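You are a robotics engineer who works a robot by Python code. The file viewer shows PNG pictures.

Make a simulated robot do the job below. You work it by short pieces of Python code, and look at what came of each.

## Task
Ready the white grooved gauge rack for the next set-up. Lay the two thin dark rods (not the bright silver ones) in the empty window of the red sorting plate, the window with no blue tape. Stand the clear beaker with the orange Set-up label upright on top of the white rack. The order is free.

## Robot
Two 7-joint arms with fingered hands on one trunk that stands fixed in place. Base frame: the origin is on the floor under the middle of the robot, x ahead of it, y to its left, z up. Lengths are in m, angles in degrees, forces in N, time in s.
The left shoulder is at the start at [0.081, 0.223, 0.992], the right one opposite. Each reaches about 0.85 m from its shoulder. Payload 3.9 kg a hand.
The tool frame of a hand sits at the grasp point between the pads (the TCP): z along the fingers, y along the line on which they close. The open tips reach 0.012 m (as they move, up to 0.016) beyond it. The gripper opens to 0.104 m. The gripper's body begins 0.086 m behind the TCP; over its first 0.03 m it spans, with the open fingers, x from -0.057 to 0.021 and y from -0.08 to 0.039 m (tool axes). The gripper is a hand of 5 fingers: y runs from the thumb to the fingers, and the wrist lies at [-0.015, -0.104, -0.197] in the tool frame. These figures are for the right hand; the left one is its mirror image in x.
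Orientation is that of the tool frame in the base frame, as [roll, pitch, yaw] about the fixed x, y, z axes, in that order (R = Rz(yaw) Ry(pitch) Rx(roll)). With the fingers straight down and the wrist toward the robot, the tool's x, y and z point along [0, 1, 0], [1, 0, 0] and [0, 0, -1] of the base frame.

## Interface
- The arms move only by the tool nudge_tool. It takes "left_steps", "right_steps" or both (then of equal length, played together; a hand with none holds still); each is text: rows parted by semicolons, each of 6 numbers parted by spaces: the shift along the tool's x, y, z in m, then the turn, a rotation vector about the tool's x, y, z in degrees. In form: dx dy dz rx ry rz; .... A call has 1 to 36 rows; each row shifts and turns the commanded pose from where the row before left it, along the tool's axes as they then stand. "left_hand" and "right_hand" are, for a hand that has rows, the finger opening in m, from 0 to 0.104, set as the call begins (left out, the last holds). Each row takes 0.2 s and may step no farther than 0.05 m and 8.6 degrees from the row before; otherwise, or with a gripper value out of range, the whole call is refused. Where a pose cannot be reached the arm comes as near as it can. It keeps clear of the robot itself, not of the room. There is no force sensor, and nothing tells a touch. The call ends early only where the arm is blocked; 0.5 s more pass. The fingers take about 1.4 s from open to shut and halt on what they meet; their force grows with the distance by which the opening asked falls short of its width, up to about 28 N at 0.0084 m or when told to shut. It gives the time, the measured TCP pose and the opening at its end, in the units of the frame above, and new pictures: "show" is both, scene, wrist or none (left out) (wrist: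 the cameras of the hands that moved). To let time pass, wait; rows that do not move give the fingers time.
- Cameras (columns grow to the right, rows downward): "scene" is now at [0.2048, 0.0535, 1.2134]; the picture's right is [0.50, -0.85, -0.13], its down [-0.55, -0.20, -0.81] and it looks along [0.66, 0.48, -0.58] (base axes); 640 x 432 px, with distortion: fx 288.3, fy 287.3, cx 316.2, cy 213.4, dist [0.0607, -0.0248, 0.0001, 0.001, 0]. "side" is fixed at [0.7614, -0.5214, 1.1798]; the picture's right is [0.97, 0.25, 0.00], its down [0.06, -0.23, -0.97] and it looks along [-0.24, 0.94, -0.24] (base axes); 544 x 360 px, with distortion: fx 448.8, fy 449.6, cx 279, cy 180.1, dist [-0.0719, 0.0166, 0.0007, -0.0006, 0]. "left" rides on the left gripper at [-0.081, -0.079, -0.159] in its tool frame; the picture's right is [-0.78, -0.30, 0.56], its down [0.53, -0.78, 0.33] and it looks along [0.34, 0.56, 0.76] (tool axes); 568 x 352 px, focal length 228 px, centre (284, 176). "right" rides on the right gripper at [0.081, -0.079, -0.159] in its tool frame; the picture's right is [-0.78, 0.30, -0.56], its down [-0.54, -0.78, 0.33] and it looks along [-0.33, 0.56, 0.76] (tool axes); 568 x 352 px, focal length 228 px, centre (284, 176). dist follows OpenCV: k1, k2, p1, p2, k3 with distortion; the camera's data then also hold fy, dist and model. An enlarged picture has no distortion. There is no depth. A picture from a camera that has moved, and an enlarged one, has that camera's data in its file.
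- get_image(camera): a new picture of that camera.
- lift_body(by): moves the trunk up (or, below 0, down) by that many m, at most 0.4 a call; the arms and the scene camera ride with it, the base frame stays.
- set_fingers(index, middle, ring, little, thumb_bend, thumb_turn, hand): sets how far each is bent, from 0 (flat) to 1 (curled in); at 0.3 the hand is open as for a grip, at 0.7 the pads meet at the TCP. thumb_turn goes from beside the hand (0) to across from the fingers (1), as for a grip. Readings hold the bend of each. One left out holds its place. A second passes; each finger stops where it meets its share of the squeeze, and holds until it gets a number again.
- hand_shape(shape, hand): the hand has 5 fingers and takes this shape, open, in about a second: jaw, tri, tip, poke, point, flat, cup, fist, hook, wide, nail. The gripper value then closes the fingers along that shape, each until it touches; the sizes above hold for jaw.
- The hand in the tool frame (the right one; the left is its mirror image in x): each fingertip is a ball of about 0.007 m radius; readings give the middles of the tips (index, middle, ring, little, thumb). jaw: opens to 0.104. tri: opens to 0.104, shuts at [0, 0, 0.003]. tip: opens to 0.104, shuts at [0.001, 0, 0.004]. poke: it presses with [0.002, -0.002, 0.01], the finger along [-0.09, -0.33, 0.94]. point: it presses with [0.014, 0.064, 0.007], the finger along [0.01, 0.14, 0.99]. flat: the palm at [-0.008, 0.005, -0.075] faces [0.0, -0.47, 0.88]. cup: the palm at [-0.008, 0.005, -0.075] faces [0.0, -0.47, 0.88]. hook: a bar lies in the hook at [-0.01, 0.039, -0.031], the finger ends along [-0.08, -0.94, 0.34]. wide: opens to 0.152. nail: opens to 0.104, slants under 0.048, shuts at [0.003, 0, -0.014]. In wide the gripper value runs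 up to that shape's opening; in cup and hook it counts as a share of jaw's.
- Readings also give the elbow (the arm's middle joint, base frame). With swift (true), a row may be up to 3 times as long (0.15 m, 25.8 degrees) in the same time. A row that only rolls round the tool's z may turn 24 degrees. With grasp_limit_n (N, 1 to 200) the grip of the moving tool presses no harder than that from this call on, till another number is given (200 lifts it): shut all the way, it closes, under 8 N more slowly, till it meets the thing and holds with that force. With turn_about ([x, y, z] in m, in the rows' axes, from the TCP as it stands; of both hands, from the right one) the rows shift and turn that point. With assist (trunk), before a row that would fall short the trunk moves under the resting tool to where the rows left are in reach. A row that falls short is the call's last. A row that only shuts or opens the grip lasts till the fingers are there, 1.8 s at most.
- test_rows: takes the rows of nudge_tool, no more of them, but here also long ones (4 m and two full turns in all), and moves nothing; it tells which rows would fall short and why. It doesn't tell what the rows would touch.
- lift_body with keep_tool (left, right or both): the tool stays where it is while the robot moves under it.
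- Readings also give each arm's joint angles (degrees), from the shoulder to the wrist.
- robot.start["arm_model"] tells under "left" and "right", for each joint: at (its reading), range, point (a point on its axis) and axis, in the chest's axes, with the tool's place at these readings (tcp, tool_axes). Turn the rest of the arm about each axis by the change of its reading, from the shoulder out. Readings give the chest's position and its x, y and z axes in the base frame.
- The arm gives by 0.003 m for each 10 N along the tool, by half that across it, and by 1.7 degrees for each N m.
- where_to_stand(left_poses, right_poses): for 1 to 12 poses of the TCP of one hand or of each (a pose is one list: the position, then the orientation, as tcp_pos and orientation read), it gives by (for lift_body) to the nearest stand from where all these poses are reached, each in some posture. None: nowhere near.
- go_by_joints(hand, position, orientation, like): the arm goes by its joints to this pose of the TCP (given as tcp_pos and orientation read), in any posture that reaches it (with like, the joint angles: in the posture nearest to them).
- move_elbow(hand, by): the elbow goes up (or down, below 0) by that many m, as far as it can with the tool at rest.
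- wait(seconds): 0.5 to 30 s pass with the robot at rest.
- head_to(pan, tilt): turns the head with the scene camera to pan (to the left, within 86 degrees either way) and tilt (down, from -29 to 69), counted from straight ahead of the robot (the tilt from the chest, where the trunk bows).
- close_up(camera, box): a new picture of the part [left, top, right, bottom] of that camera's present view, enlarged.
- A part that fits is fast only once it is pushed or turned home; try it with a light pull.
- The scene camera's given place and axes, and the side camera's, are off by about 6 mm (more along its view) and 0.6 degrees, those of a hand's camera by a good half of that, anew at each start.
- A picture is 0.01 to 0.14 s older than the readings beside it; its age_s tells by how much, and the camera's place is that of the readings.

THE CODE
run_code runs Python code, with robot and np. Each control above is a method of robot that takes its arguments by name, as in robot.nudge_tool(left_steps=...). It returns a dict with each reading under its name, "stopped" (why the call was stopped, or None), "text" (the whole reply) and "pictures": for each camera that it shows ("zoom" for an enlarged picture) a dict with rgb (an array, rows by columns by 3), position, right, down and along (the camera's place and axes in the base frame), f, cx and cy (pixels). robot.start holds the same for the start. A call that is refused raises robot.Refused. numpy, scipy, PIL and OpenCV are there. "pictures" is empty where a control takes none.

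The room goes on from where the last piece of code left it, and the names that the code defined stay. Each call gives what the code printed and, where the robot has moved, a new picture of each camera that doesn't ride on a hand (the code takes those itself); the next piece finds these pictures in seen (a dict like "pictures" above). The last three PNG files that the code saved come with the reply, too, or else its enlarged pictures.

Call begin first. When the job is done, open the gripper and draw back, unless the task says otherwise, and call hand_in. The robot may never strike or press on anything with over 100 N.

Request:
begin()

```text
The code runs in /workdir/runs/start0.
clock: 0.0
left_tcp_pos: [0.3548, 0.3868, 1.0684]
left_orientation: [-179.9, 0.1, 90.0]
left_width: 0.1035
left_shape: jaw
left_bend: [0.3, 0.3, 0.3, 0.3, 0.3, 0.97]
left_fingertips: [[-0.0057, 0.0577, 0.0029], [0.0112, 0.059, 0.0034], [0.0276, 0.0601, -0.0001], [0.0426, 0.0571, -0.0179], [0.0007, -0.0593, 0.0019]]
left_joint angles: [29.9, 100.2, 38.2, 116.0, 105.9, -100.3, 32.6]
left_elbow: [0.0775, 0.5424, 1.0634]
right_tcp_pos: [0.3677, 0.0473, 1.1402]
right_orientation: [-179.9, 0.0, 90.0]
right_width: 0.1036
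right_shape: jaw
right_bend: [0.3, 0.3, 0.3, 0.3, 0.3, 0.97]
right_fingertips: [[0.0065, 0.0579, 0.0029], [-0.0111, 0.0592, 0.0041], [-0.0284, 0.0595, 0.0002], [-0.0429, 0.0572, -0.019], [-0.0002, -0.0596, 0.002]]
right_joint angles: [153.9, 9.3, -74.3, 92.5, -76.3, 106.7, -93.0]
right_elbow: [0.2892, -0.2581, 1.2442]
trunk travel left (down, up): [-0.125, 0.266]
chest position: [0.0431, 0.0015, 1.0015]
chest axes: [[0.9683, -0.0001, -0.2497], [-0.0004, 1.0, -0.0021], [0.2497, 0.0021, 0.9683]]
head pan, tilt: [31.3, 23.0]
at 0 s; pictures: scene, side
```

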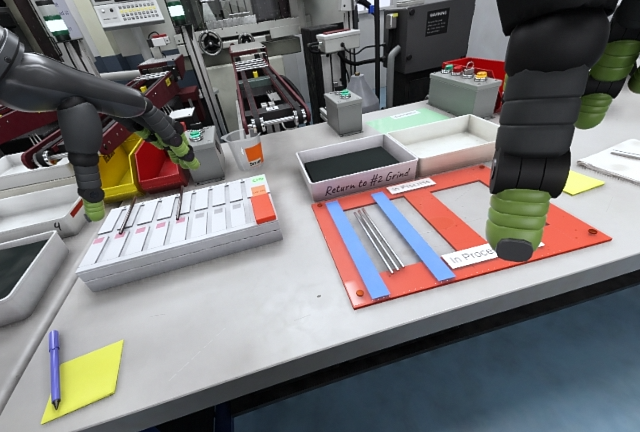

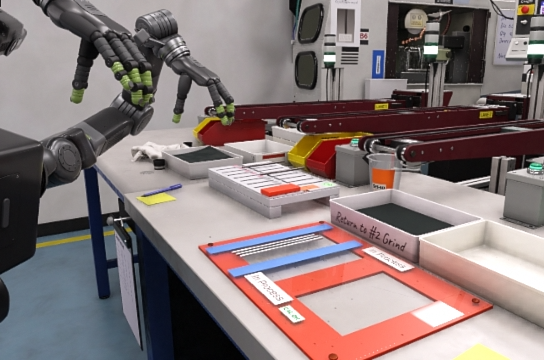

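```python
import numpy as np
from PIL import Image
print(robot.start.keys())
print(robot.start['arm_model'])
for k,v in robot.start['pictures'].items():
    print(k, {a:b for a,b in v.items() if a!='rgb'})
r=robot.close_up(camera='scene', box=[60,150,300,310])
Image.fromarray(r['pictures']['zoom']['rgb']).save('a.png')
print({a:b for a,b in r['pictures']['zoom'].items() if a!='rgb'}, r['pictures']['zoom']['rgb'].shape)
r=robot.get_image(camera='left')
Image.fromarray(r['pictures']['left']['rgb']).save('b.png')
r=robot.get_image(camera='right')
Image.fromarray(r['pictures']['right']['rgb']).save('c.png')
print(r['text'])
```

```text
dict_keys(['stopped', 'text', 'clock', 'left_tcp_pos', 'left_orientation', 'left_width', 'left_shape', 'left_bend', 'left_fingertips', 'left_joint angles', 'left_elbow', 'right_tcp_pos', 'right_orientation', 'right_width', 'right_shape', 'right_bend', 'right_fingertips', 'right_joint angles', 'right_elbow', 'trunk travel left (down, up)', 'chest position', 'chest axes', 'head pan, tilt', 'pictures', 'arm_model'])
{'left': {'at': [29.95, 100.22, 38.15, 116.01, 105.89, -100.26, 32.56], 'range': [[-66.0, 170.0], [-23.0, 147.0], [-147.0, 147.0], [2.0, 144.0], [-164.0, 164.0], [-115.0, 115.0], [-172.0, 172.0]], 'point': [[0.0388, 0.1515, 0.0007], [0.0388, 0.221, 0.0009], [0.03, 0.3177, 0.0162], [0.0171, 0.5411, 0.0702], [0.0554, 0.5064, 0.1545], [0.1331, 0.3971, 0.3104], [0.1762, 0.3973, 0.2761]], 'axis': [[0.0005, -1.0, -0.002], [0.866, -0.0006, 0.5], [0.0892, -0.9838, -0.1556], [0.9219, 0.1407, -0.361], [-0.378, 0.5313, -0.7582], [-0.3344, -0.842, -0.4234], [-0.7822, -0.0026, 0.623]], 'slides': [False, False, False, False, False, False, False], 'tcp': [0.2835, 0.3827, 0.1454], 'tool_axes': [[-0.0011, 1.0, 0.0029], [0.9683, 0.0003, 0.2497], [0.2497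, 0.0031, -0.9683]]}, 'right': {'at': [153.93, 9.35, -74.32, 92.5, -76.3, 106.65, -93.05], 'range': [[-66.0, 170.0], [-23.0, 147.0], [-147.0, 147.0], [2.0, 144.0], [-164.0, 164.0], [-115.0, 115.0], [-172.0, 172.0]], 'point': [[0.039, -0.1556, 0.0001], [0.039, -0.2251, 0.0], [0.0816, -0.2412, 0.0871], [0.1774, -0.2598, 0.2956], [0.1671, -0.1698, 0.335], [0.1274, 0.0267, 0.3807], [0.1704, 0.0269, 0.3464]], 'axis': [[0.0005, -1.0, -0.002], [0.8987, 0.0013, -0.4386], [0.4329, -0.164, 0.8864], [-0.8844, -0.2678, 0.3823], [-0.1934, 0.9557, 0.222], [-0.6222, 0.0555, -0.7809], [0.7822, 0.0032, -0.623]], 'slides': [False, False, False, False, False, False, False], 'tcp': [0.2777, 0.0425, 0.2158], 'tool_axes': [[-0.0011, 1.0, 0.0038], [0.9683, 0.0001, 0.2498], [0.2497, 0.0039, -0.9683]]}}
scene {'position': array([0.2048, 0.0535, 1.2134]), 'right': array([ 0.5031, -0.8547, -0.1279]), 'down': array([-0.5534, -0.2049, -0.8074]), 'along': array([ 0.6639,  0.4769, -0.576 ]), 'f': 288.3, 'cx': 316.2, 'cy': 213.4, 'fy': 287.3, 'dist': array([ 0.0607, -0.0248,  0.0001,  0.001 ,  0.    ]), 'model': 'radial', 'age_s': 0.106}
right {'position': array([0.2872, 0.1273, 1.2977]), 'right': array([ 0.2965, -0.7762,  0.5565]), 'down': array([-0.7769, -0.5348, -0.3321]), 'along': array([ 0.5555, -0.3338, -0.7617]), 'f': 227.7, 'cx': 284.0, 'cy': 176.0, 'age_s': 0.091}
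left {'position': array([0.2779, 0.305 , 1.2289]), 'right': array([-0.2958, -0.7781, -0.5542]), 'down': array([-0.7781,  0.5328, -0.3327]), 'along': array([ 0.5542,  0.3327, -0.763 ]), 'f': 227.7, 'cx': 284.0, 'cy': 176.0, 'age_s': 0.118}
side {'position': array([ 0.7614, -0.5214,  1.1798]), 'right': array([0.9683, 0.2498, 0.    ]), 'down': array([ 0.0603, -0.2338, -0.9704]), 'along': array([-0.2424,  0.9396, -0.2415]), 'f': 448.8, 'cx': 279.0, 'cy': 180.1, 'fy': 449.6, 'dist': array([-0.0719,  0.0166,  0.0007, -0.0006,  0.    ]), 'model': 'radial', 'age_s': 0.104}
{'position': array([0.2048, 0.0535, 1.2134]), 'right': array([ 0.5031, -0.8547, -0.1279]), 'down': array([-0.5534, -0.2049, -0.8074]), 'along': array([ 0.6639,  0.4769, -0.576 ]), 'f': 785.4, 'cx': 680.9, 'cy': 172.8, 'age_s': 0.106} (435, 640, 3)
taken
at 0 s; pictures: a.png, b.png, c.png
```

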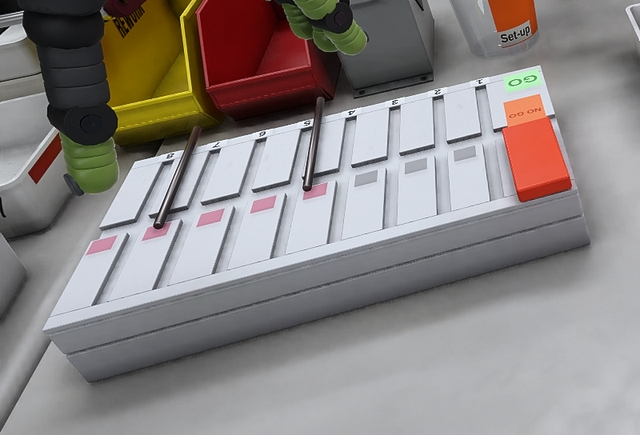

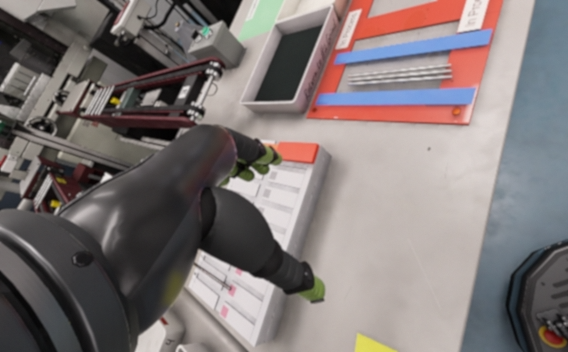

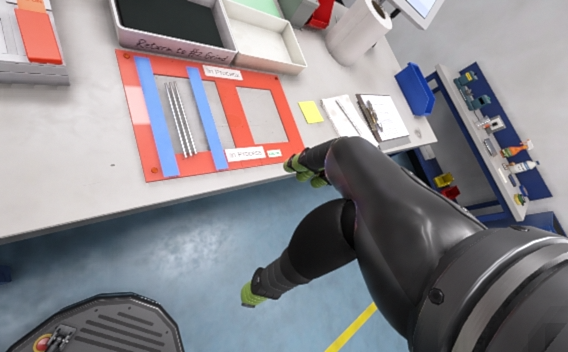

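```python
import cv2
from scipy.spatial.transform import Rotation as Rot
def save(p,name,scale=1):
    im=Image.fromarray(p['rgb'])
    if scale!=1: im=im.resize((int(im.width*scale),int(im.height*scale)),Image.LANCZOS)
    im.save(name)
def ray(p,u,v):
    f=p['f']; fy=p.get('fy',f)
    if 'dist' in p:
        K=np.array([[f,0,p['cx']],[0,fy,p['cy']],[0,0,1]])
        x,y=cv2.undistortPoints(np.array([[[u,v]]],float),K,np.array(p['dist']))[0,0]
    else:
        x=(u-p['cx'])/f; y=(v-p['cy'])/fy
    d=p['right']*x+p['down']*y+p['along']
    return np.array(p['position']), d/np.linalg.norm(d)
def onz(p,u,v,z):
    o,d=ray(p,u,v); return o+d*(z-o[2])/d[2]
def tri(*obs):
    A=np.zeros((3,3));b=np.zeros(3);rs=[]
    for p,u,v in obs:
        o,d=ray(p,u,v); M=np.eye(3)-np.outer(d,d); A+=M;b+=M@o; rs.append((o,M))
    X=np.linalg.solve(A,b)
    return X,[round(float(np.linalg.norm(M@(X-o))),4) for o,M in rs]
def proj(p,X):
    d=np.array(X)-p['position']; x=d@p['right'];y=d@p['down'];z=d@p['along']
    x/=z;y/=z
    if 'dist' in p:
        k1,k2,p1,p2,k3=p['dist']; r2=x*x+y*y; s=1+k1*r2+k2*r2*r2+k3*r2**3
        x,y=x*s+2*p1*x*y+p2*(r2+2*x*x), y*s+p1*(r2+2*y*y)+2*p2*x*y
    return np.array([p['f']*x+p['cx'],p.get('fy',p['f'])*y+p['cy']])
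def zoom(cam,box,name=None):
    p=robot.close_up(camera=cam,box=box)['pictures']['zoom']
    if name: save(p,name)
    return p
def pic(cam,name=None,scale=1):
    p=robot.get_image(camera=cam)['pictures'][cam]
    if name: save(p,name,scale)
    return p
np.set_printoptions(precision=4,suppress=True)
S0=robot.start['pictures']
z1=zoom('scene',[190,100,310,190],'a.png')
z2=zoom('side',[190,130,420,240],'b.png')
z3=zoom('side',[180,200,510,360],'c.png')
```

```text
at 0 s; pictures: a.png, b.png, c.png
```

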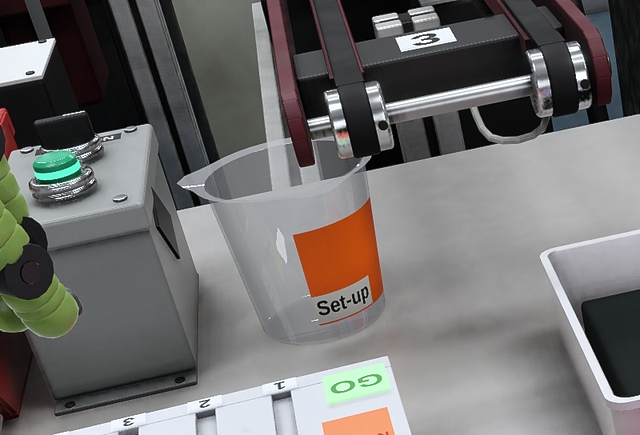

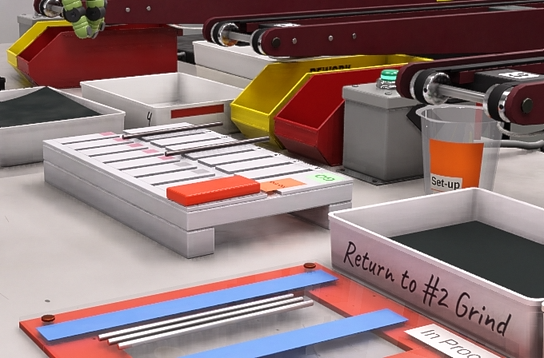

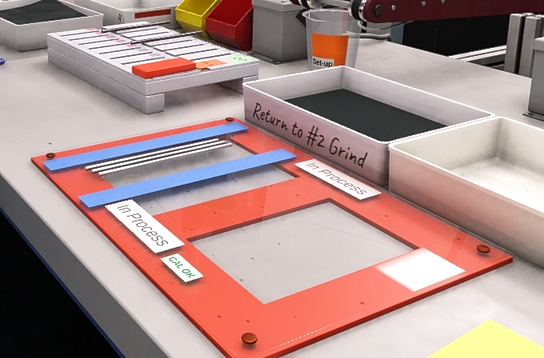

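```python
za=zoom('scene',[100,175,207,247],'a.png')
zb=zoom('side',[205,155,305,221],'b.png')
zc=zoom('scene',[300,150,620,320],'c.png')
```

```text
at 0 s; pictures: a.png, b.png, c.png
```

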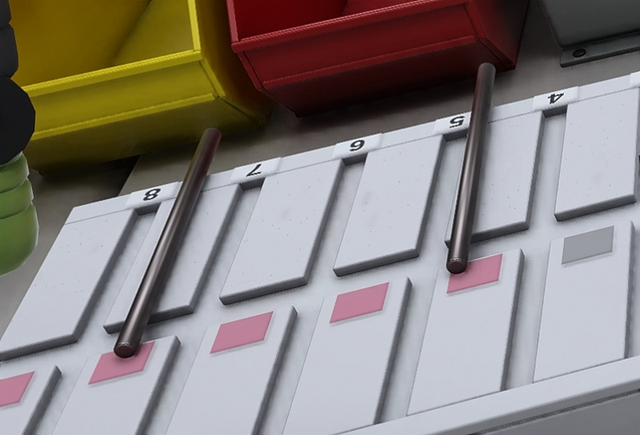

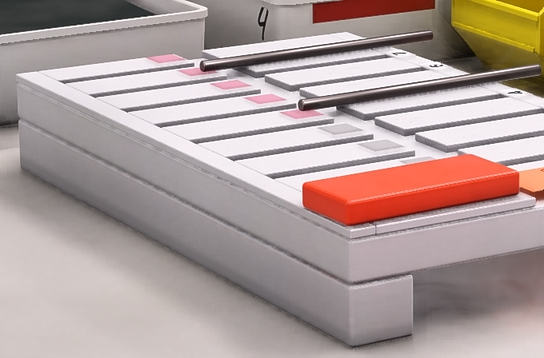

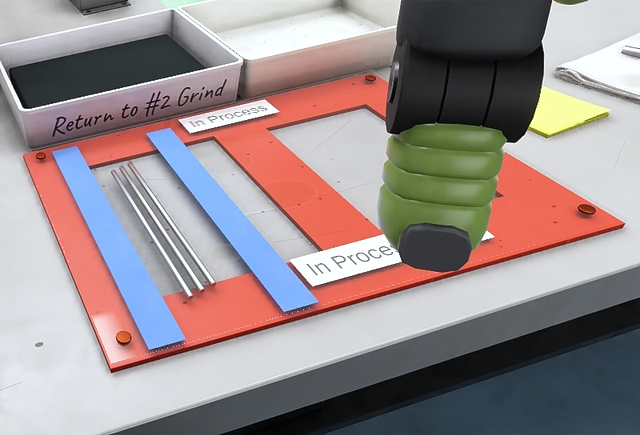

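```python
print('rodA near',tri((za,125,350),(zb,203,66)))
print('rodA far',tri((za,212,133),(zb,432,35)))
print('rodB near',tri((za,456,266),(zb,302,105)))
print('rodB far',tri((za,487,67),(zb,543,70)))
print('screw near-left',tri((zc,124,338),(z3,50,155)))
print('screw far-left',tri((zc,41,156),(z3,229,119)))
print('screw far-right',tri((zc,370,77),(z3,483,248)))
print('screw near-right',tri((zc,587,209),(z3,249,338)))
print('win far-left',tri((zc,267,128),(z3,329,201)))
print('plate corner near-left',tri((zc,110,371),(z3,31,158)))
print('setup label',tri((z1,343,303),(z2,446,183)))
print('GO',tri((z1,356,385),(z2,324,178)))
print('green btn',tri((z1,58,160),(z2,389,73)))
R0=S0['right'];L0=S0['left']
for nm,X in []: pass
```

```text
rodA near (array([0.3639, 0.6157, 0.9169]), [0.0006, 0.0006])
rodA far (array([0.4575, 0.7191, 0.9175]), [0.0002, 0.0002])
rodB near (array([0.4367, 0.5468, 0.9167]), [0.0007, 0.0007])
rodB far (array([0.5314, 0.6513, 0.9168]), [0.0003, 0.0003])
screw near-left (array([0.4517, 0.1763, 0.8727]), [0.002, 0.002])
screw far-left (array([0.6267, 0.3438, 0.874 ]), [0.0012, 0.0012])
screw far-right (array([0.8849, 0.0729, 0.8747]), [0.0012, 0.0012])
screw near-right (array([ 0.7108, -0.0954,  0.8733]), [0.0025, 0.0025])
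win far-left (array([0.758 , 0.1508, 0.8671]), [0.0001, 0.0001])
plate corner near-left (array([0.4277, 0.1766, 0.8661]), [0.0026, 0.0026])
setup label (array([0.7329, 0.6126, 0.886 ]), [0.0015, 0.0015])
GO (array([0.6168, 0.4959, 0.9142]), [0.0006, 0.0006])
green btn (array([0.6589, 0.716 , 0.9896]), [0.0005, 0.0005])
at 0 s; pictures: none, as the robot has not moved
```

```python
ST={'r':robot.start}
def upd(r):
    ST['r']=r; return r
def pose(h):
    r=ST['r']; return np.array(r[h+'_tcp_pos']), Rot.from_euler('xyz',r[h+'_orientation'],degrees=True)
def Rdown(yaw_y):
    # fingers straight down, tool y at heading yaw_y
    a=np.radians(yaw_y); y=np.array([np.cos(a),np.sin(a),0]); z=np.array([0,0,-1.]); x=np.cross(y,z)
    return Rot.from_matrix(np.c_[x,y,z])
def Ryz(y,z):
    z=np.array(z,float);z/=np.linalg.norm(z); y=np.array(y,float); y-=z*(y@z); y/=np.linalg.norm(y)
    return Rot.from_matrix(np.c_[np.cross(y,z),y,z])
def plist(p,R): return list(map(float,p))+list(map(float,R.as_euler('xyz',degrees=True)))
def rows_to(p0,R0,p1,R1,step=0.03,astep=6,nmin=1):
    p1=np.array(p1,float)
    rv=(R0.inv()*R1).as_rotvec(); n=max(nmin,int(np.ceil(np.linalg.norm(p1-p0)/step-1e-9)),int(np.ceil(np.degrees(np.linalg.norm(rv))/astep-1e-9)))
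    rows=[]
    for i in range(n):
        Ri=R0*Rot.from_rotvec(rv*i/n)
        rows.append(np.r_[Ri.inv().apply((p1-p0)/n),np.degrees(rv/n)])
    return rows
def fmt(rows): return '; '.join(' '.join('%.5f'%v for v in r) for r in rows)
def path_rows(h,wps,step=0.03,astep=6):
    p,R=pose(h); rows=[]
    for w in wps:
        p1=np.array(w[0],float); R1=w[1] if w[1] is not None else R
        rows+=rows_to(p,R,p1,R1,step,astep); p,R=p1,R1
    return rows
def test(h,wps,step=0.03,astep=6):
    rows=path_rows(h,wps,10,170)
    r=robot.test_rows(**{h+'_steps':fmt(rows)}); print(r['text']); return r
def rep(h):
    r=ST['r']; print(h,'t',r['clock'],'pos',r[h+'_tcp_pos'],'ori',r[h+'_orientation'],'w',r[h+'_width'],'q',r[h+'_joint angles'],'elb',r[h+'_elbow'],'stopped',r['stopped'])
def go(h,wps,step=0.03,astep=6,grip=None,quiet=False,**kw):
    rows=path_rows(h,wps,step,astep)
    for i in range(0,len(rows),36):
        a={h+'_steps':fmt(rows[i:i+36])}; a.update(kw)
        if grip is not None and i==0: a[h+'_hand']=grip
        r=upd(robot.nudge_tool(**a))
        if r['stopped']: print('STOPPED',r['text']); break
    if not quiet: rep(h)
    return r
W=[onz(z3,u,v,0.867) for u,v in [(329,201),(417,245),(264,303),(188,243)]]
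for w in W: print(w)
print([np.linalg.norm(W[i]-W[i-1]) for i in range(4)], np.mean(W,0))
Rp=Rdown(-42.2)
print(Rp.as_euler('xyz',degrees=True))
print(robot.where_to_stand(left_poses=[plist([0.411,0.667,0.917],Rp),plist([0.484,0.599,0.917],Rp),plist(np.mean(W,0),Rp)])['text'])
test('left',[([0.411,0.667,1.05],Rp),([0.411,0.667,0.917],Rp),([0.484,0.599,1.05],Rp),([0.484,0.599,0.917],Rp),([0.484,0.599,1.05],Rp)])
```

```text
[0.758  0.1508 0.867 ]
[0.8344 0.0815 0.867 ]
[ 0.7162 -0.0385  0.867 ]
[0.6417 0.0354 0.867 ]
[np.float64(0.1637815908786565), np.float64(0.10318231964095972), np.float64(0.16842616786937104), np.float64(0.10493621286542405)] [0.7376 0.0573 0.867 ]
[180.    0.   47.8]
by: None
left hand would fall short: row 1 (row 1: joint 6 at its end (1 is at the shoulder); short by 0.007 m and 1.0 degrees; another posture of the arm reaches the last pose; with assist the robot looks for a place from which the rows are in reach)
left fingertips at the last pose, as now bent (base frame): [[0.522, 0.555, 1.05], [0.534, 0.567, 1.049], [0.546, 0.579, 1.053], [0.554, 0.592, 1.072], [0.439, 0.638, 1.051]]
at 0 s; pictures: scene, side
```

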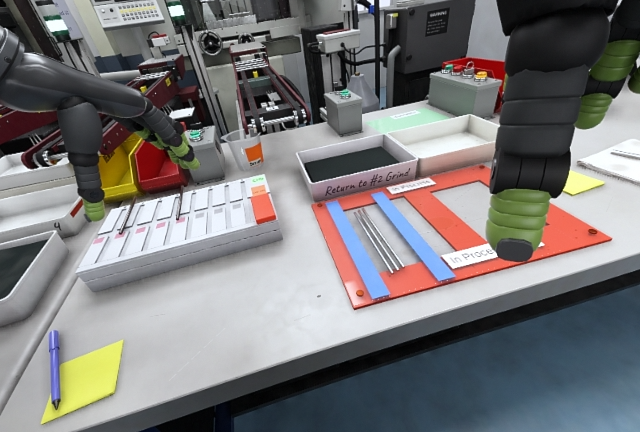

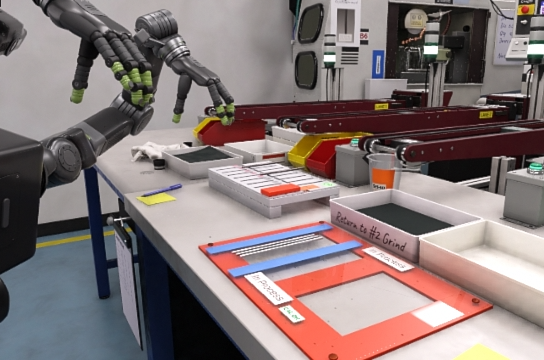

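```python
from scipy.optimize import least_squares
AM=robot.start['arm_model']
def chest(r=None):
    r=r or ST['r']; return np.array(r['chest position']), np.array(r['chest axes']).T
def fk(h,q,ch=None,full=False):
    m=AM[h]; c,C=ch or chest()
    T=np.eye(4); pts=[]
    for i in range(7):
        a=np.array(m['axis'][i]);a/=np.linalg.norm(a);p=np.array(m['point'][i])
        pts.append(c+C@(T[:3,:3]@p+T[:3,3]))
        Rm=Rot.from_rotvec(a*np.radians(q[i]-m['at'][i])).as_matrix()
        Ti=np.eye(4);Ti[:3,:3]=Rm;Ti[:3,3]=p-Rm@p; T=T@Ti
    P=c+C@(T[:3,:3]@np.array(m['tcp'])+T[:3,3]); Rm=C@T[:3,:3]@np.array(m['tool_axes']).T
    if full: return P,Rot.from_matrix(Rm),np.array(pts)
    return P,Rot.from_matrix(Rm)
def ik(h,p,R,q0,ch=None,marg=3,reg=0.0005):
    rg=np.array(AM[h]['range']); lo=rg[:,0]+marg;hi=rg[:,1]-marg
    q0=np.clip(q0,lo+1e-3,hi-1e-3)
    def f(q):
        P,Rq=fk(h,q,ch); return np.r_[P-p,0.2*(Rq*R.inv()).as_rotvec(),reg*np.radians(q-q0)]
    s=least_squares(f,q0,bounds=(lo,hi),x_scale=50,max_nfev=60)
    e=f(s.x); return s.x,np.linalg.norm(e[:3]),np.degrees(np.linalg.norm(e[3:6])/0.2)
def iks(h,p,R,n=12,ch=None,marg=3):
    rg=np.array(AM[h]['range']); out=[]; rng=np.random.default_rng(0)
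    for i in range(n):
        q0=np.array(ST['r'][h+'_joint angles']) if i==0 else rng.uniform(rg[:,0],rg[:,1])
        q,e,a=ik(h,np.array(p),R,q0,ch,marg); out.append((e+a*0.003,q,e,a))
    out.sort(key=lambda t:round(t[0],3)); return out
print(fk('left',ST['r']['left_joint angles'])[0])
import time
Wc=np.mean(W,0)
for nm,p in [('A',[0.411,0.667,0.917]),('B',[0.484,0.599,0.917]),('W',Wc)]:
    for yy in (-43,137):
        print(nm,yy,robot.where_to_stand(left_poses=[plist(p,Rdown(yy))])['text'],'| right:',robot.where_to_stand(right_poses=[plist(p,Rdown(yy))])['text'])
t=time.time()
for nm,p in [('A',[0.411,0.667,0.917]),('B',[0.484,0.599,0.917]),('W',Wc)]:
    for o in iks('left',p,Rdown(-43),8)[:5]:
        print(nm,o[1].round(0),round(o[2],4),round(o[3],1),fk('left',o[1],full=True)[2][3])
print(time.time()-t)
```

```text
[0.3537 0.3845 1.0706]
A -43 by: None | right: by: None
A 137 by: 0.0 | right: by: None
B -43 by: 0.0 | right: by: None
B 137 by: 0.0 | right: by: None
W -43 by: -0.1 | right: by: None
W 137 by: None | right: by: None
A [  88.   76.  -24.   43.   87. -112.  -72.] 0.0 0.0 [0.1694 0.5385 0.9852]
A [ 162.   51.  138.   43. -151.  -90. -107.] 0.0 0.0 [0.1993 0.4856 1.1485]
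A [ 134.   41.   97.   43.  -93. -109. -119.] 0.0 0.0 [0.2852 0.4521 1.1069]
A [-24. 100.  52.  43. -57.  98. 104.] 0.0 0.0 [0.1358 0.5424 1.0409]
A [ 88.  76. -24.  43. -93. 112. 108.] 0.0 0.0 [0.1694 0.5385 0.9852]
B [  81.   65.   -9.   53.   77. -112.  -60.] 0.0 0.0 [0.2204 0.517  0.9534]
B [ 158.   73. -144.   53.  -44.   84.  111.] 0.0 0.0 [0.1579 0.5316 1.0711]
B [ 158.   42.  144.   53. -148.  -80. -103.] 0.0 0.0 [0.2333 0.4486 1.1748]
B [ 134.   28.  103.   53.  -94. -103. -116.] 0.0 0.0 [0.3284 0.3919 1.1253]
B [-31. 105.  53.  53. -52.  87. 114.] 0.0 0.0 [0.1595 0.5354 1.0525]
W [ 128.    4. -144.   43.  -16.   45.  148.] 0.0 0.0 [0.3872 0.2348 1.1089]
W [  96.    5.  -40.   43. -123.   78.  162.] 0.0001 0.0 [0.4066 0.2409 0.9574]
W [ 127.  -20.  144.   41. -107.  -59.  -61.] 0.0016 0.5 [0.3742 0.1216 1.0989]
W [ 127.  -20.  144.   41. -107.  -59.  -61.] 0.0016 0.5 [0.3742 0.1216 1.0989]
W [ 115.   20.  -98.   63.  -90.   50. -169.] 0.0171 10.0 [0.391  0.3144 1.047 ]
2.4337236881256104
at 0 s; pictures: scene, side
```

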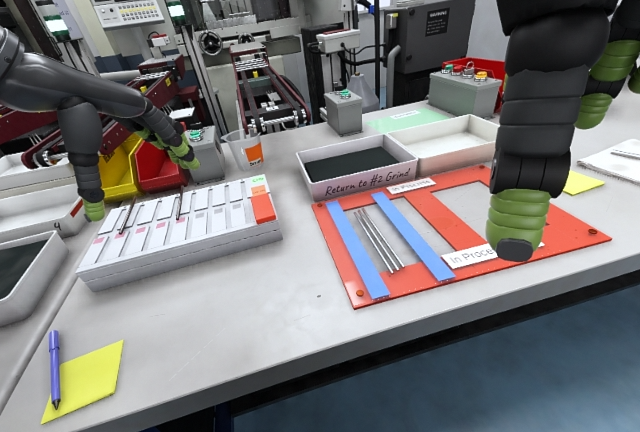

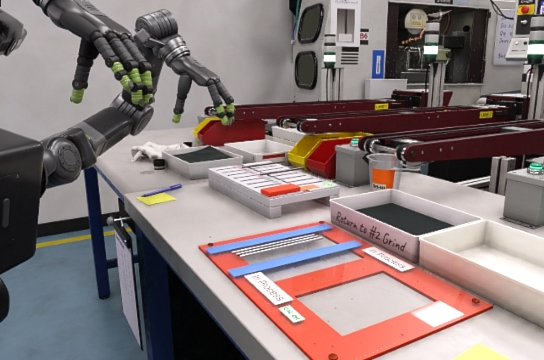

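```python
p,R=pose('right')
r=test('right',[([0.36,-0.15,1.14],R),([0.36,-0.33,1.12],R)])
r=test('right',[([0.38,-0.15,1.14],Rdown(-10)),([0.38,-0.35,1.12],Rdown(-20))])
```

```text
every row is in reach
right fingertips at the last pose, as now bent (base frame): [[0.416, -0.325, 1.118], [0.417, -0.342, 1.117], [0.417, -0.359, 1.121], [0.415, -0.374, 1.14], [0.299, -0.331, 1.119]]
every row is in reach
right fingertips at the last pose, as now bent (base frame): [[0.435, -0.365, 1.118], [0.43, -0.382, 1.117], [0.424, -0.398, 1.121], [0.417, -0.411, 1.14], [0.323, -0.331, 1.119]]
at 0 s; pictures: scene, side
```

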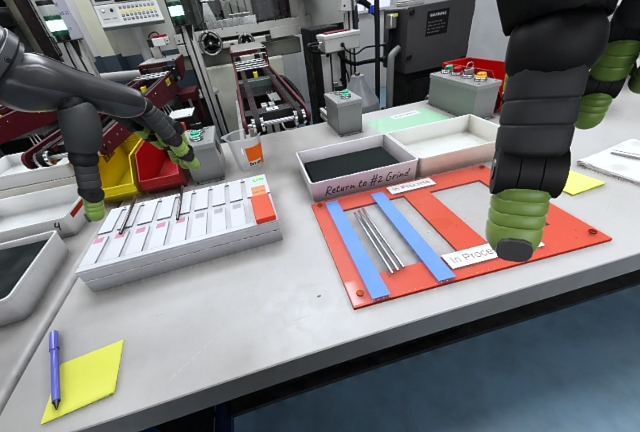

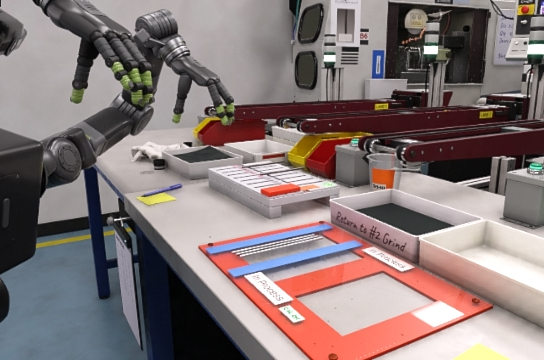

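```python
go('right',[([0.38,-0.15,1.14],Rdown(-10)),([0.38,-0.35,1.12],Rdown(-20))])
r=upd(robot.hand_shape(shape='nail',hand='left'))
print(r['text'])
for w in (0.03,0.017,0.0):
    r=upd(robot.nudge_tool(left_steps='0 0 0 0 0 0',left_hand=w))
    print(w,r['left_width'],r['left_fingertips'],r['left_bend'])
    if w==0.017: pic('left','a.png',1.5); zoom('scene',[0,50,240,250],'b.png'); zoom('side',[120,0,280,140],'c.png')
```

```text
right t 4.0 pos [0.3787, -0.3532, 1.1196] ori [179.9, -0.2, 70.0] w 0.1036 q [164.0, 68.2, -90.2, 110.1, -82.6, 115.5, -122.7] elb [0.1505, -0.5196, 1.1114] stopped None
clock: 5.0
left_tcp_pos: [0.3536, 0.3875, 1.0704]
left_orientation: [-179.9, 0.1, 90.1]
left_width: 0.0981
left_shape: nail
left_bend: [0.31, 0.92, 0.93, 0.93, 0.33, 0.97]
left_fingertips: [[0.0002, 0.0585, 0.0017], [0.009, -0.0033, -0.0459], [0.0254, -0.0068, -0.0526], [0.0353, -0.0088, -0.0553], [0.0007, -0.0593, 0.0019]]
left_joint angles: [30.1, 100.0, 38.1, 115.8, 105.8, -100.5, 32.4]
left_elbow: [0.0771, 0.5443, 1.063]
right_tcp_pos: [0.3787, -0.3531, 1.1196]
right_orientation: [179.9, -0.2, 70.0]
right_width: 0.1036
right_shape: jaw
right_bend: [0.3, 0.3, 0.3, 0.3, 0.3, 0.97]
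right_fingertips: [[0.0065, 0.0579, 0.0029], [-0.0111, 0.0592, 0.0041], [-0.0284, 0.0595, 0.0002], [-0.0429, 0.0572, -0.019], [-0.0002, -0.0596, 0.002]]
right_joint angles: [164.0, 68.2, -90.2, 110.1, -82.6, 115.5, -122.6]
right_elbow: [0.1505, -0.5196, 1.1114]
trunk travel left (down, up): [-0.125, 0.266]
chest position: [0.0429, 0.0015, 1.0022]
chest axes: [[0.9683, -0.0001, -0.2498], [0.0, 1.0, -0.0002], [0.2498, 0.0002, 0.9683]]
head pan, tilt: [31.3, 23.0]
0.03 0.0293 [[-0.0019, 0.022, -0.0123], [0.0088, -0.0048, -0.0476], [0.0249, -0.0069, -0.0558], [0.0366, -0.0079, -0.0621], [-0.0032, -0.023, -0.0149]] [0.7, 0.93, 0.95, 0.96, 0.5, 1.0]
0.017 0.0165 [[-0.0026, 0.0163, -0.0142], [0.0088, -0.0048, -0.0476], [0.0249, -0.0069, -0.0558], [0.0372, -0.0079, -0.0624], [-0.0022, -0.0159, -0.0152]] [0.73, 0.93, 0.95, 0.96, 0.5, 1.0]
0.0 0.0 [[-0.0031, 0.0047, -0.013], [0.0088, -0.0048, -0.0476], [0.0249, -0.0069, -0.0558], [0.0372, -0.0079, -0.0624], [-0.002, -0.008, -0.0148]] [0.76, 0.93, 0.95, 0.97, 0.5, 1.0]
at 10 s; pictures: scene, side, a.png, b.png, c.png
```

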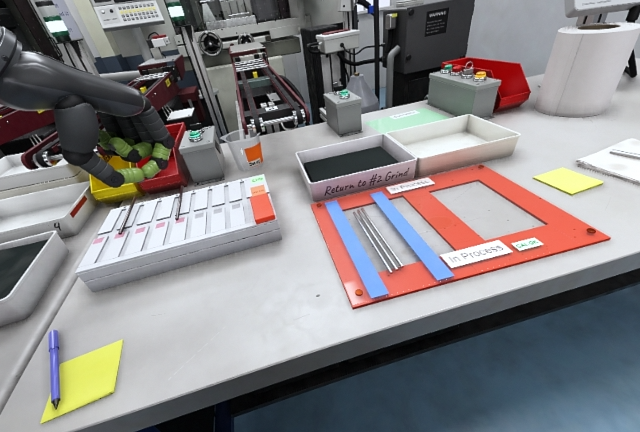

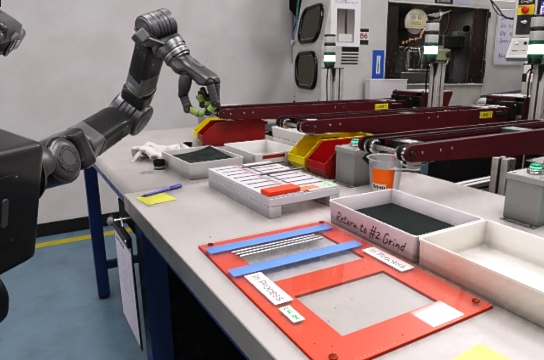

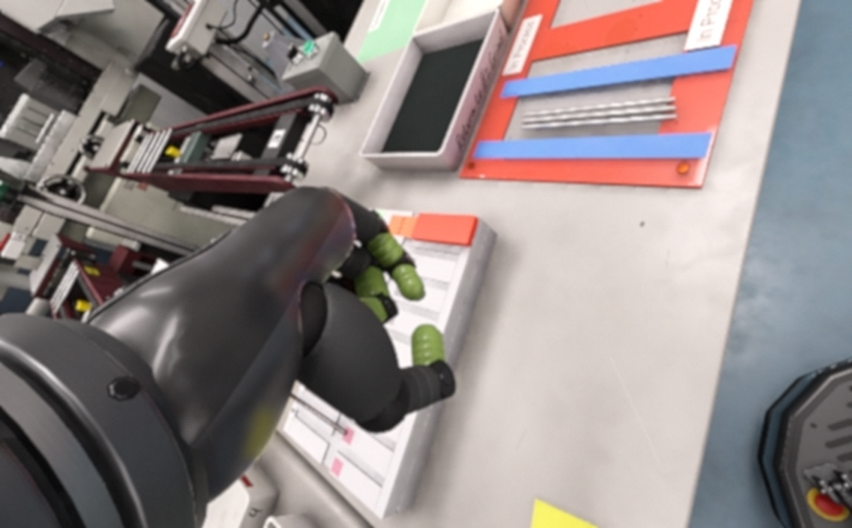

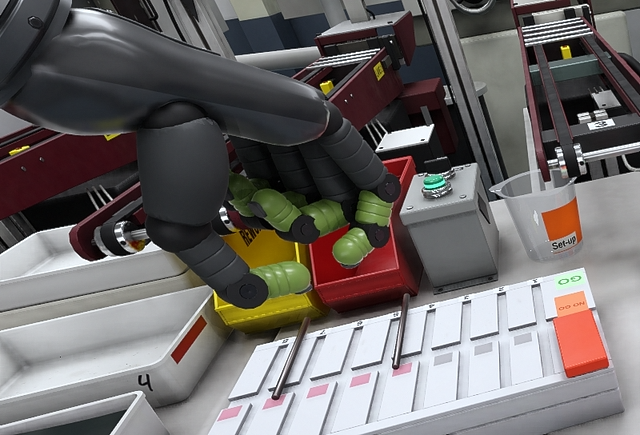

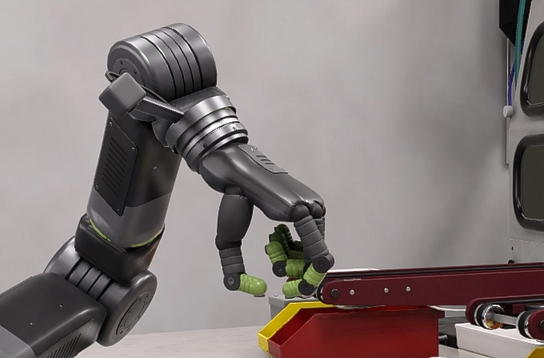

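```python
CH={0.0:chest()}
r=upd(robot.nudge_tool(left_steps='0 0 0 0 0 0',left_hand=0.017))
zs=zoom('side',[175,70,235,125],'a.png'); print(r['left_tcp_pos'],r['left_fingertips'])
P,R=pose('left')
for t in (0,4): print(proj(zs,P+R.apply(r['left_fingertips'][t])))
print(proj(zs,P))
r=upd(robot.lift_body(by=-0.05,keep_tool='both')); print(r['text']); CH[-0.05]=chest()
```

```text
[0.3544, 0.386, 1.0706] [[-0.0033, 0.0145, -0.0138], [0.0086, -0.0042, -0.0479], [0.0242, -0.007, -0.0563], [0.0372, -0.0079, -0.0624], [-0.0024, -0.0163, -0.014]]
[290.8304 287.8283]
[207.1483 284.5802]
[256.3806 326.7924]
clock: 12.1
left_tcp_pos: [0.353, 0.3859, 1.0725]
left_orientation: [-180.0, 0.0, 90.0]
left_width: 0.0167
left_shape: nail
left_bend: [0.73, 0.93, 0.95, 0.96, 0.5, 1.0]
left_fingertips: [[-0.0033, 0.0145, -0.0138], [0.0086, -0.0042, -0.0479], [0.0242, -0.007, -0.0563], [0.0372, -0.0079, -0.0624], [-0.0024, -0.0163, -0.014]]
left_joint angles: [31.2, 101.4, 38.6, 114.7, 107.2, -100.9, 32.1]
left_elbow: [0.0791, 0.5416, 1.06]
right_tcp_pos: [0.3776, -0.3535, 1.1199]
right_orientation: [-180.0, -0.2, 70.1]
right_width: 0.1036
right_shape: jaw
right_bend: [0.3, 0.3, 0.3, 0.3, 0.3, 0.97]
right_fingertips: [[0.0065, 0.0579, 0.0029], [-0.0111, 0.0592, 0.0041], [-0.0284, 0.0595, 0.0002], [-0.0429, 0.0572, -0.019], [-0.0002, -0.0596, 0.002]]
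right_joint angles: [169.1, 67.5, -94.4, 109.0, -81.3, 115.0, -123.3]
right_elbow: [0.1516, -0.5199, 1.1109]
right hand out of reach, approached as far as the arm can: row 1
trunk travel left (down, up): [-0.118, 0.274]
chest position: [0.0467, 0.0003, 0.9944]
chest axes: [[0.9652, -0.0001, -0.2616], [0.0, 1.0, -0.0002], [0.2616, 0.0002, 0.9652]]
head pan, tilt: [31.3, 23.0]
at 12 s; pictures: scene, side, a.png
```

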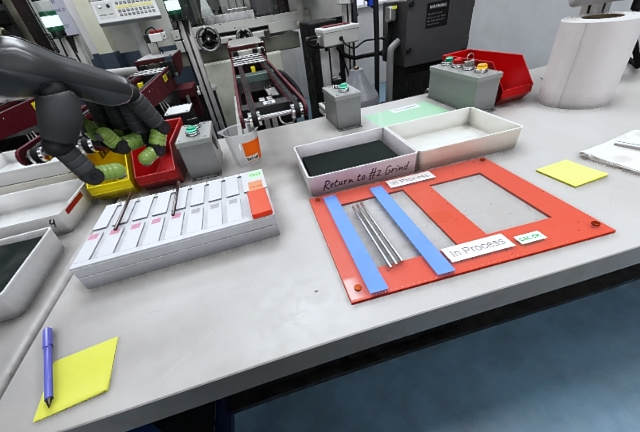

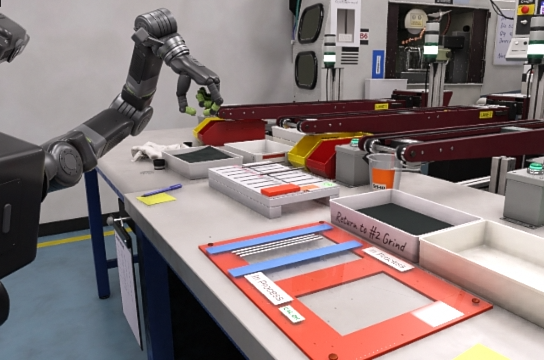

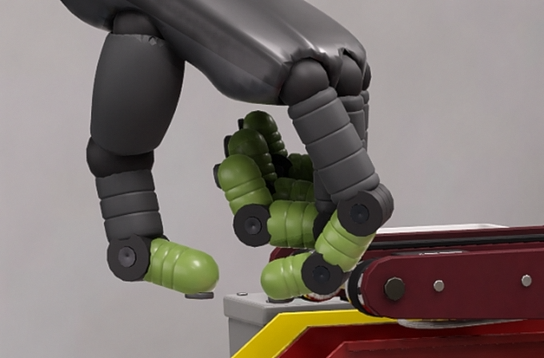

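```python
CH[-0.008]=chest(); del CH[-0.05]
Rr=Ryz([0.5,-0.1,0.85],[0.85,-0.15,-0.5])
r=test('right',[([0.45,-0.40,0.98],Rr)])
if 'every row' in r['text']:
    go('right',[([0.45,-0.40,0.98],Rr)])
    r=upd(robot.lift_body(by=-0.05,keep_tool='left')); print(r['text']); CH[-0.058]=chest()
```

```text
right hand would fall short: row 1 (row 1: joint 4 at its end (1 is at the shoulder); short by 0.062 m and 23.0 degrees; the last pose is in reach with the trunk moved by 0.1 m; with assist the robot looks for a place from which the rows are in reach)
right fingertips at the last pose, as now bent (base frame): [[0.482, -0.401, 1.028], [0.48, -0.418, 1.029], [0.474, -0.434, 1.031], [0.454, -0.445, 1.038], [0.423, -0.395, 0.928]]
at 12 s; pictures: scene, side
```

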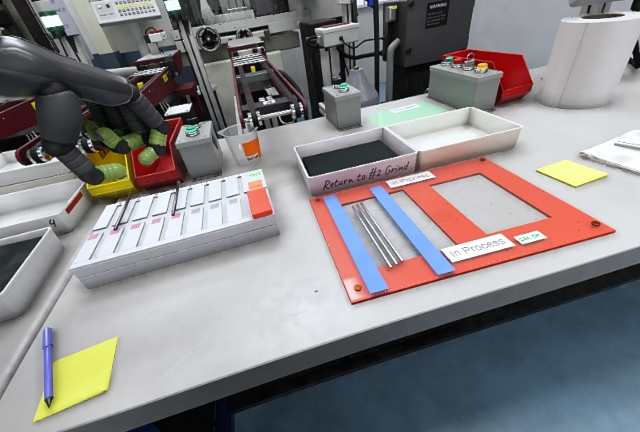

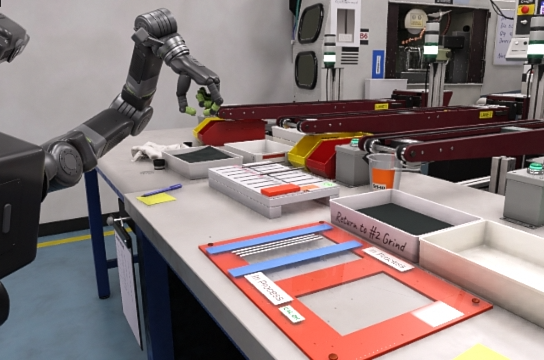

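```python
r=upd(robot.move_elbow(hand='right',by=-0.08)); rep('right')
r=upd(robot.lift_body(by=-0.05,keep_tool='left')); print(r['text']); CH[-0.058]=chest()
```

```text
right t 12.6 pos [0.3778, -0.3536, 1.1196] ori [-179.9, -0.2, 70.0] w 0.1036 q [169.1, 67.5, -94.3, 109.1, -81.3, 115.0, -123.2] elb [0.1516, -0.5199, 1.1109] stopped None
clock: 14.1
left_tcp_pos: [0.3541, 0.3861, 1.072]
left_orientation: [-180.0, 0.1, 90.1]
left_width: 0.0167
left_shape: nail
left_bend: [0.73, 0.93, 0.95, 0.96, 0.5, 1.0]
left_fingertips: [[-0.0033, 0.0145, -0.0138], [0.0086, -0.0042, -0.0479], [0.0242, -0.007, -0.0563], [0.0372, -0.0079, -0.0624], [-0.0024, -0.0163, -0.014]]
left_joint angles: [36.1, 109.3, 45.5, 105.2, 113.9, -105.5, 29.6]
left_elbow: [0.0922, 0.5297, 1.0436]
right_tcp_pos: [0.4154, -0.3536, 1.027]
right_orientation: [-174.9, 1.7, 70.2]
right_width: 0.1036
right_shape: jaw
right_bend: [0.3, 0.3, 0.3, 0.3, 0.3, 0.97]
right_fingertips: [[0.0065, 0.0579, 0.0029], [-0.0111, 0.0592, 0.0041], [-0.0284, 0.0595, 0.0002], [-0.0429, 0.0572, -0.019], [-0.0002, -0.0596, 0.002]]
right_joint angles: [168.9, 67.6, -93.4, 109.5, -81.5, 115.3, -123.0]
right_elbow: [0.1902, -0.5168, 1.0428]
trunk travel left (down, up): [-0.068, 0.324]
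chest position: [0.0756, 0.0006, 0.9342]
chest axes: [[0.933, -0.0001, -0.3599], [0.0, 1.0, -0.0002], [0.3599, 0.0002, 0.933]]
head pan, tilt: [31.3, 23.0]
the right hand was carried 0.038 m aside
at 14 s; pictures: scene, side
```

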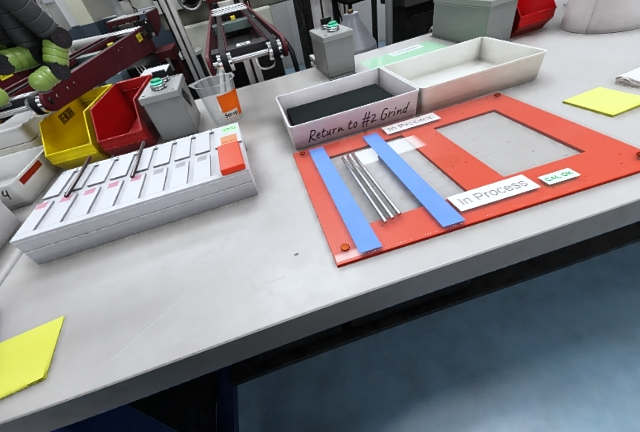

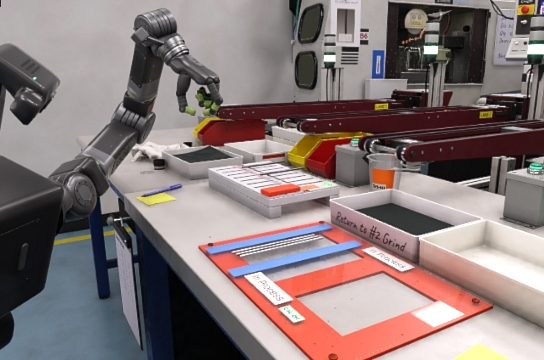

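```python
zw=zoom('scene',[400,85,620,230],'a.png')
zw2=zoom('scene',[290,120,480,270],'b.png')
zbk0=zoom('scene',[170,50,275,140],'c.png')
r=upd(robot.lift_body(by=0.058,keep_tool='left')); print(r['stopped'],r['chest position'],r['chest axes'],r['trunk travel left (down, up)']); CH[0.0]=chest()
r=upd(robot.lift_body(by=0.06,keep_tool='left')); print(r['stopped'],r['chest position'],r['chest axes'],r['trunk travel left (down, up)']); CH[0.06]=chest()
rep('left');rep('right')
```

```text
None [0.0441, -0.0002, 1.0001] [[0.9677, -0.0001, -0.2521], [0.0, 1.0, -0.0002], [0.2521, 0.0002, 0.9677]] [-0.126, 0.266]
None [0.0141, 0.0004, 1.0685] [[0.9884, 0.0, -0.1519], [0.0, 1.0, -0.0002], [0.1519, 0.0002, 0.9884]] [-0.186, 0.206]
left t 17.5 pos [0.3537, 0.3856, 1.0694] ori [-179.9, 0.1, 90.0] w 0.0167 q [24.3, 90.2, 30.8, 123.3, 95.4, -97.7, 33.8] elb [0.0677, 0.5536, 1.0812] stopped None
right t 17.5 pos [0.4156, -0.3534, 1.1433] ori [-174.8, 1.7, 70.1] w 0.1036 q [133.7, 64.4, -75.9, 105.0, -92.4, 115.0, -125.3] elb [0.1795, -0.5116, 1.157] stopped None
at 18 s; pictures: scene, side, a.png, b.png, c.png
```

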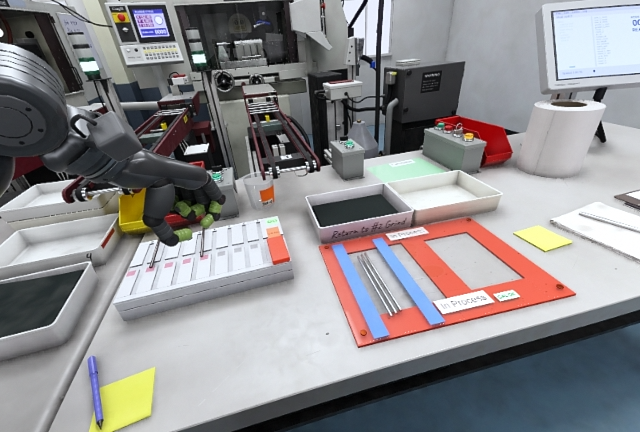

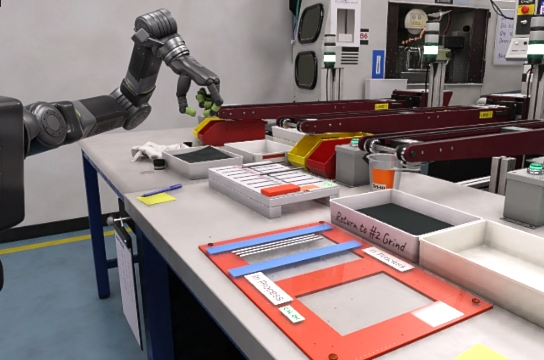

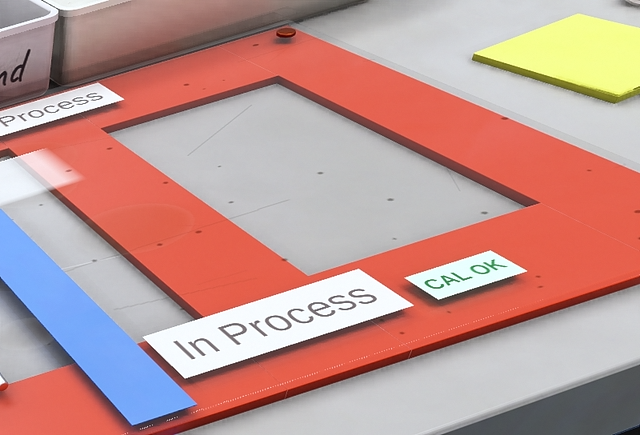

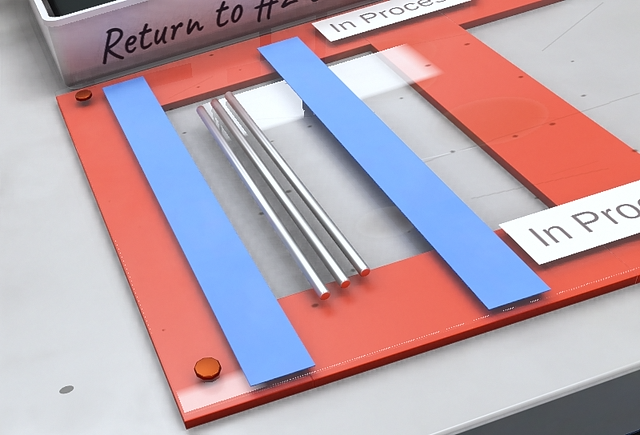

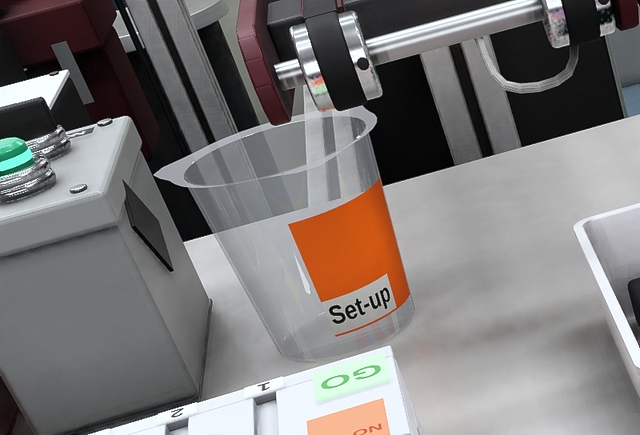

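```python
zsb=zoom('side',[330,110,450,200],'a.png')
zsc=zoom('scene',[200,130,330,230],'b.png')
zsd=zoom('side',[190,90,400,220],'c.png')
```

```text
at 18 s; pictures: a.png, b.png, c.png
```

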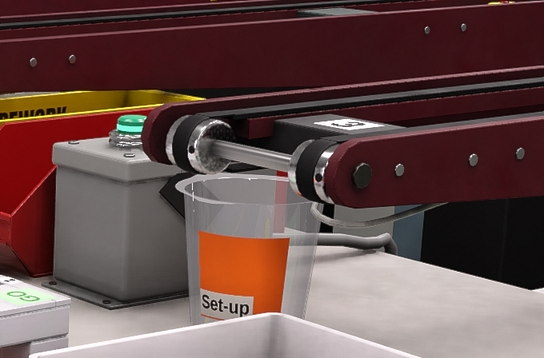

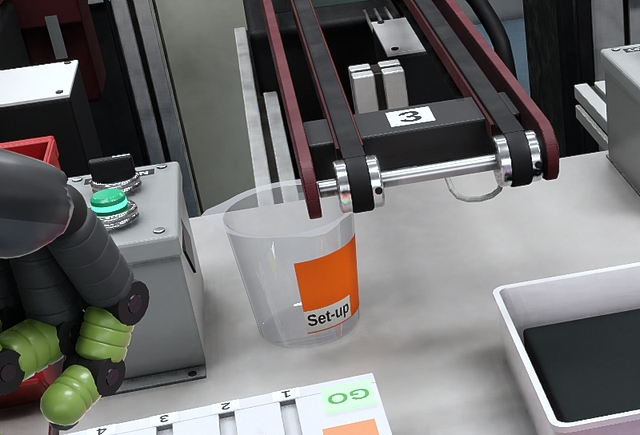

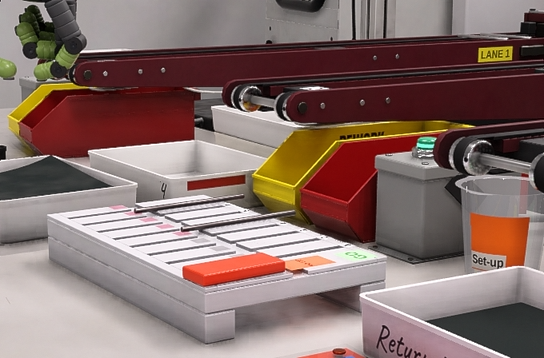

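```python
def tab(X):  # table coords: u along depth (45 deg), v to the left
    X=np.array(X); a=np.radians(44); return np.array([X[0]*np.cos(a)+X[1]*np.sin(a),-X[0]*np.sin(a)+X[1]*np.cos(a),X[2]])
def untab(X):
    a=np.radians(44); return np.array([X[0]*np.cos(a)-X[1]*np.sin(a),X[0]*np.sin(a)+X[1]*np.cos(a),X[2]])
def T(nm,*o):
    X,e=tri(*o); print(nm,X,e,'tab',tab(X)); return X
T('label3',(zsc,410,116),(zsb,345,124))
T('Lpulley',(zsc,358,183),(zsb,200,143))
T('Rpulley',(zsc,517,158),(zsb,315,170))
T('Lrail tip',(zsc,314,205),(zsb,143,135))
T('Rrail tip',(zsc,552,163),(zsb,328,176))
T('spout',(z1,178,183),(zbk0,154,173),(zsb,175,184))
T('label TL',(z1,293,235),(zbk0,289,224),(zsc,294,263),(zsb,198,231))
T('box top near-right',(z1,137,222),(zsb,122,168))
T('box base near-right',(z1,197,383),(zsb,110,310))
T('green',(zsc,108,198),(zsb,130,120))
T('rack far right top',(z1,388,357),(zsb,70,297))
T('tray corner',(zsc,495,289),(zsb,275,313))
# frustum fit to silhouettes
sil=[(z1,[(205,203),(262,328),(384,305),(370,180)]),(zbk0,[(185,195),(280,350),(413,312),(372,140)]),(zsb,[(184,195),(190,320),(305,315),(320,215)]),(zsc,[(226,230),(258,330),(359,310),(354,220)])]
rim=[(z1,[(250,204),(300,197),(345,182),(230,155),(280,141)]),(zbk0,[(230,189),(290,180),(345,156),(375,122),(220,141),(290,116)]),(zsb,[(230,203),(280,204),(220,175),(270,176)]),(zsc,[(260,237),(310,229),(250,191),(290,181)])]
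bot=[(z1,[(300,346),(340,340),(372,324)]),(zsc,[(295,347),(330,341),(352,327)])]
ZT=0.863
def resid(x):
    cx,cy,r0,r1,zt,rr=x; out=[]
    for p,pts in sil:
        for u,v in pts:
            o,d=ray(p,u,v); t=((np.array([cx,cy])-o[:2])@d[:2])/(d[:2]@d[:2]); X=o+t*d
            out.append(np.hypot(X[0]-cx,X[1]-cy)-(r0+(r1-r0)*(X[2]-ZT)/(zt-ZT)))
    th=np.linspace(0,2*np.pi,720)
    for S,z,rad in ((rim,zt,rr),(bot,ZT,r0)):
        C=np.c_[cx+rad*np.cos(th),cy+rad*np.sin(th),np.full(720,z)]
        for p,pts in S:
            for u,v in pts:
                o,d=ray(p,u,v); D=C-o; out.append(np.min(np.linalg.norm(D-np.outer(D@d,d),axis=1)))
    return np.array(out)
s=least_squares(resid,[0.75,0.64,0.032,0.04,0.955,0.043],x_scale=0.01)
print(s.x,np.abs(s.fun).max(),tab([s.x[0],s.x[1],0]))
BK=s.x
```

```text
label3 [0.7974 0.5668 1.0149] [0.0003, 0.0003] tab [ 0.9674 -0.1462  1.0149]
Lpulley [0.7139 0.5485 1.0024] [0.0008, 0.0008] tab [ 0.8946 -0.1014  1.0024]
Rpulley [0.7802 0.4716 1.0035] [0.0, 0.0] tab [ 0.8889 -0.2027  1.0035]
Lrail tip [0.6788 0.555  1.003 ] [0.0028, 0.0028] tab [ 0.8739 -0.0723  1.003 ]
Rrail tip [0.7862 0.4494 1.0028] [0.0018, 0.0018] tab [ 0.8777 -0.2229  1.0028]
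spout [0.6953 0.6711 0.9623] [0.0045, 0.0036, 0.0079] tab [ 0.9663 -0.0002  0.9623]
label TL [0.7128 0.615  0.9349] [0.0002, 0.0012, 0.0011, 0.0001] tab [ 0.94   -0.0527  0.9349]
box top near-right [0.6577 0.6673 0.9625] [0.002, 0.002] tab [0.9367 0.0232 0.9625]
box base near-right [0.6545 0.6608 0.8664] [0.0002, 0.0002] tab [0.9298 0.0207 0.8664]
green [0.6578 0.7188 0.9888] [0.0005, 0.0005] tab [0.9725 0.0601 0.9888]
rack far right top [0.6448 0.4992 0.9146] [0.0012, 0.0012] tab [ 0.8106 -0.0889  0.9146]
tray corner [0.7634 0.4877 0.9159] [0.001, 0.001] tab [ 0.888  -0.1794  0.9159]
[0.7461 0.6454 0.0357 0.0463 0.9573 0.0513] 0.0023640685157487115 [ 0.9851 -0.054   0.    ]
at 18 s; pictures: none, as the robot has not moved
```

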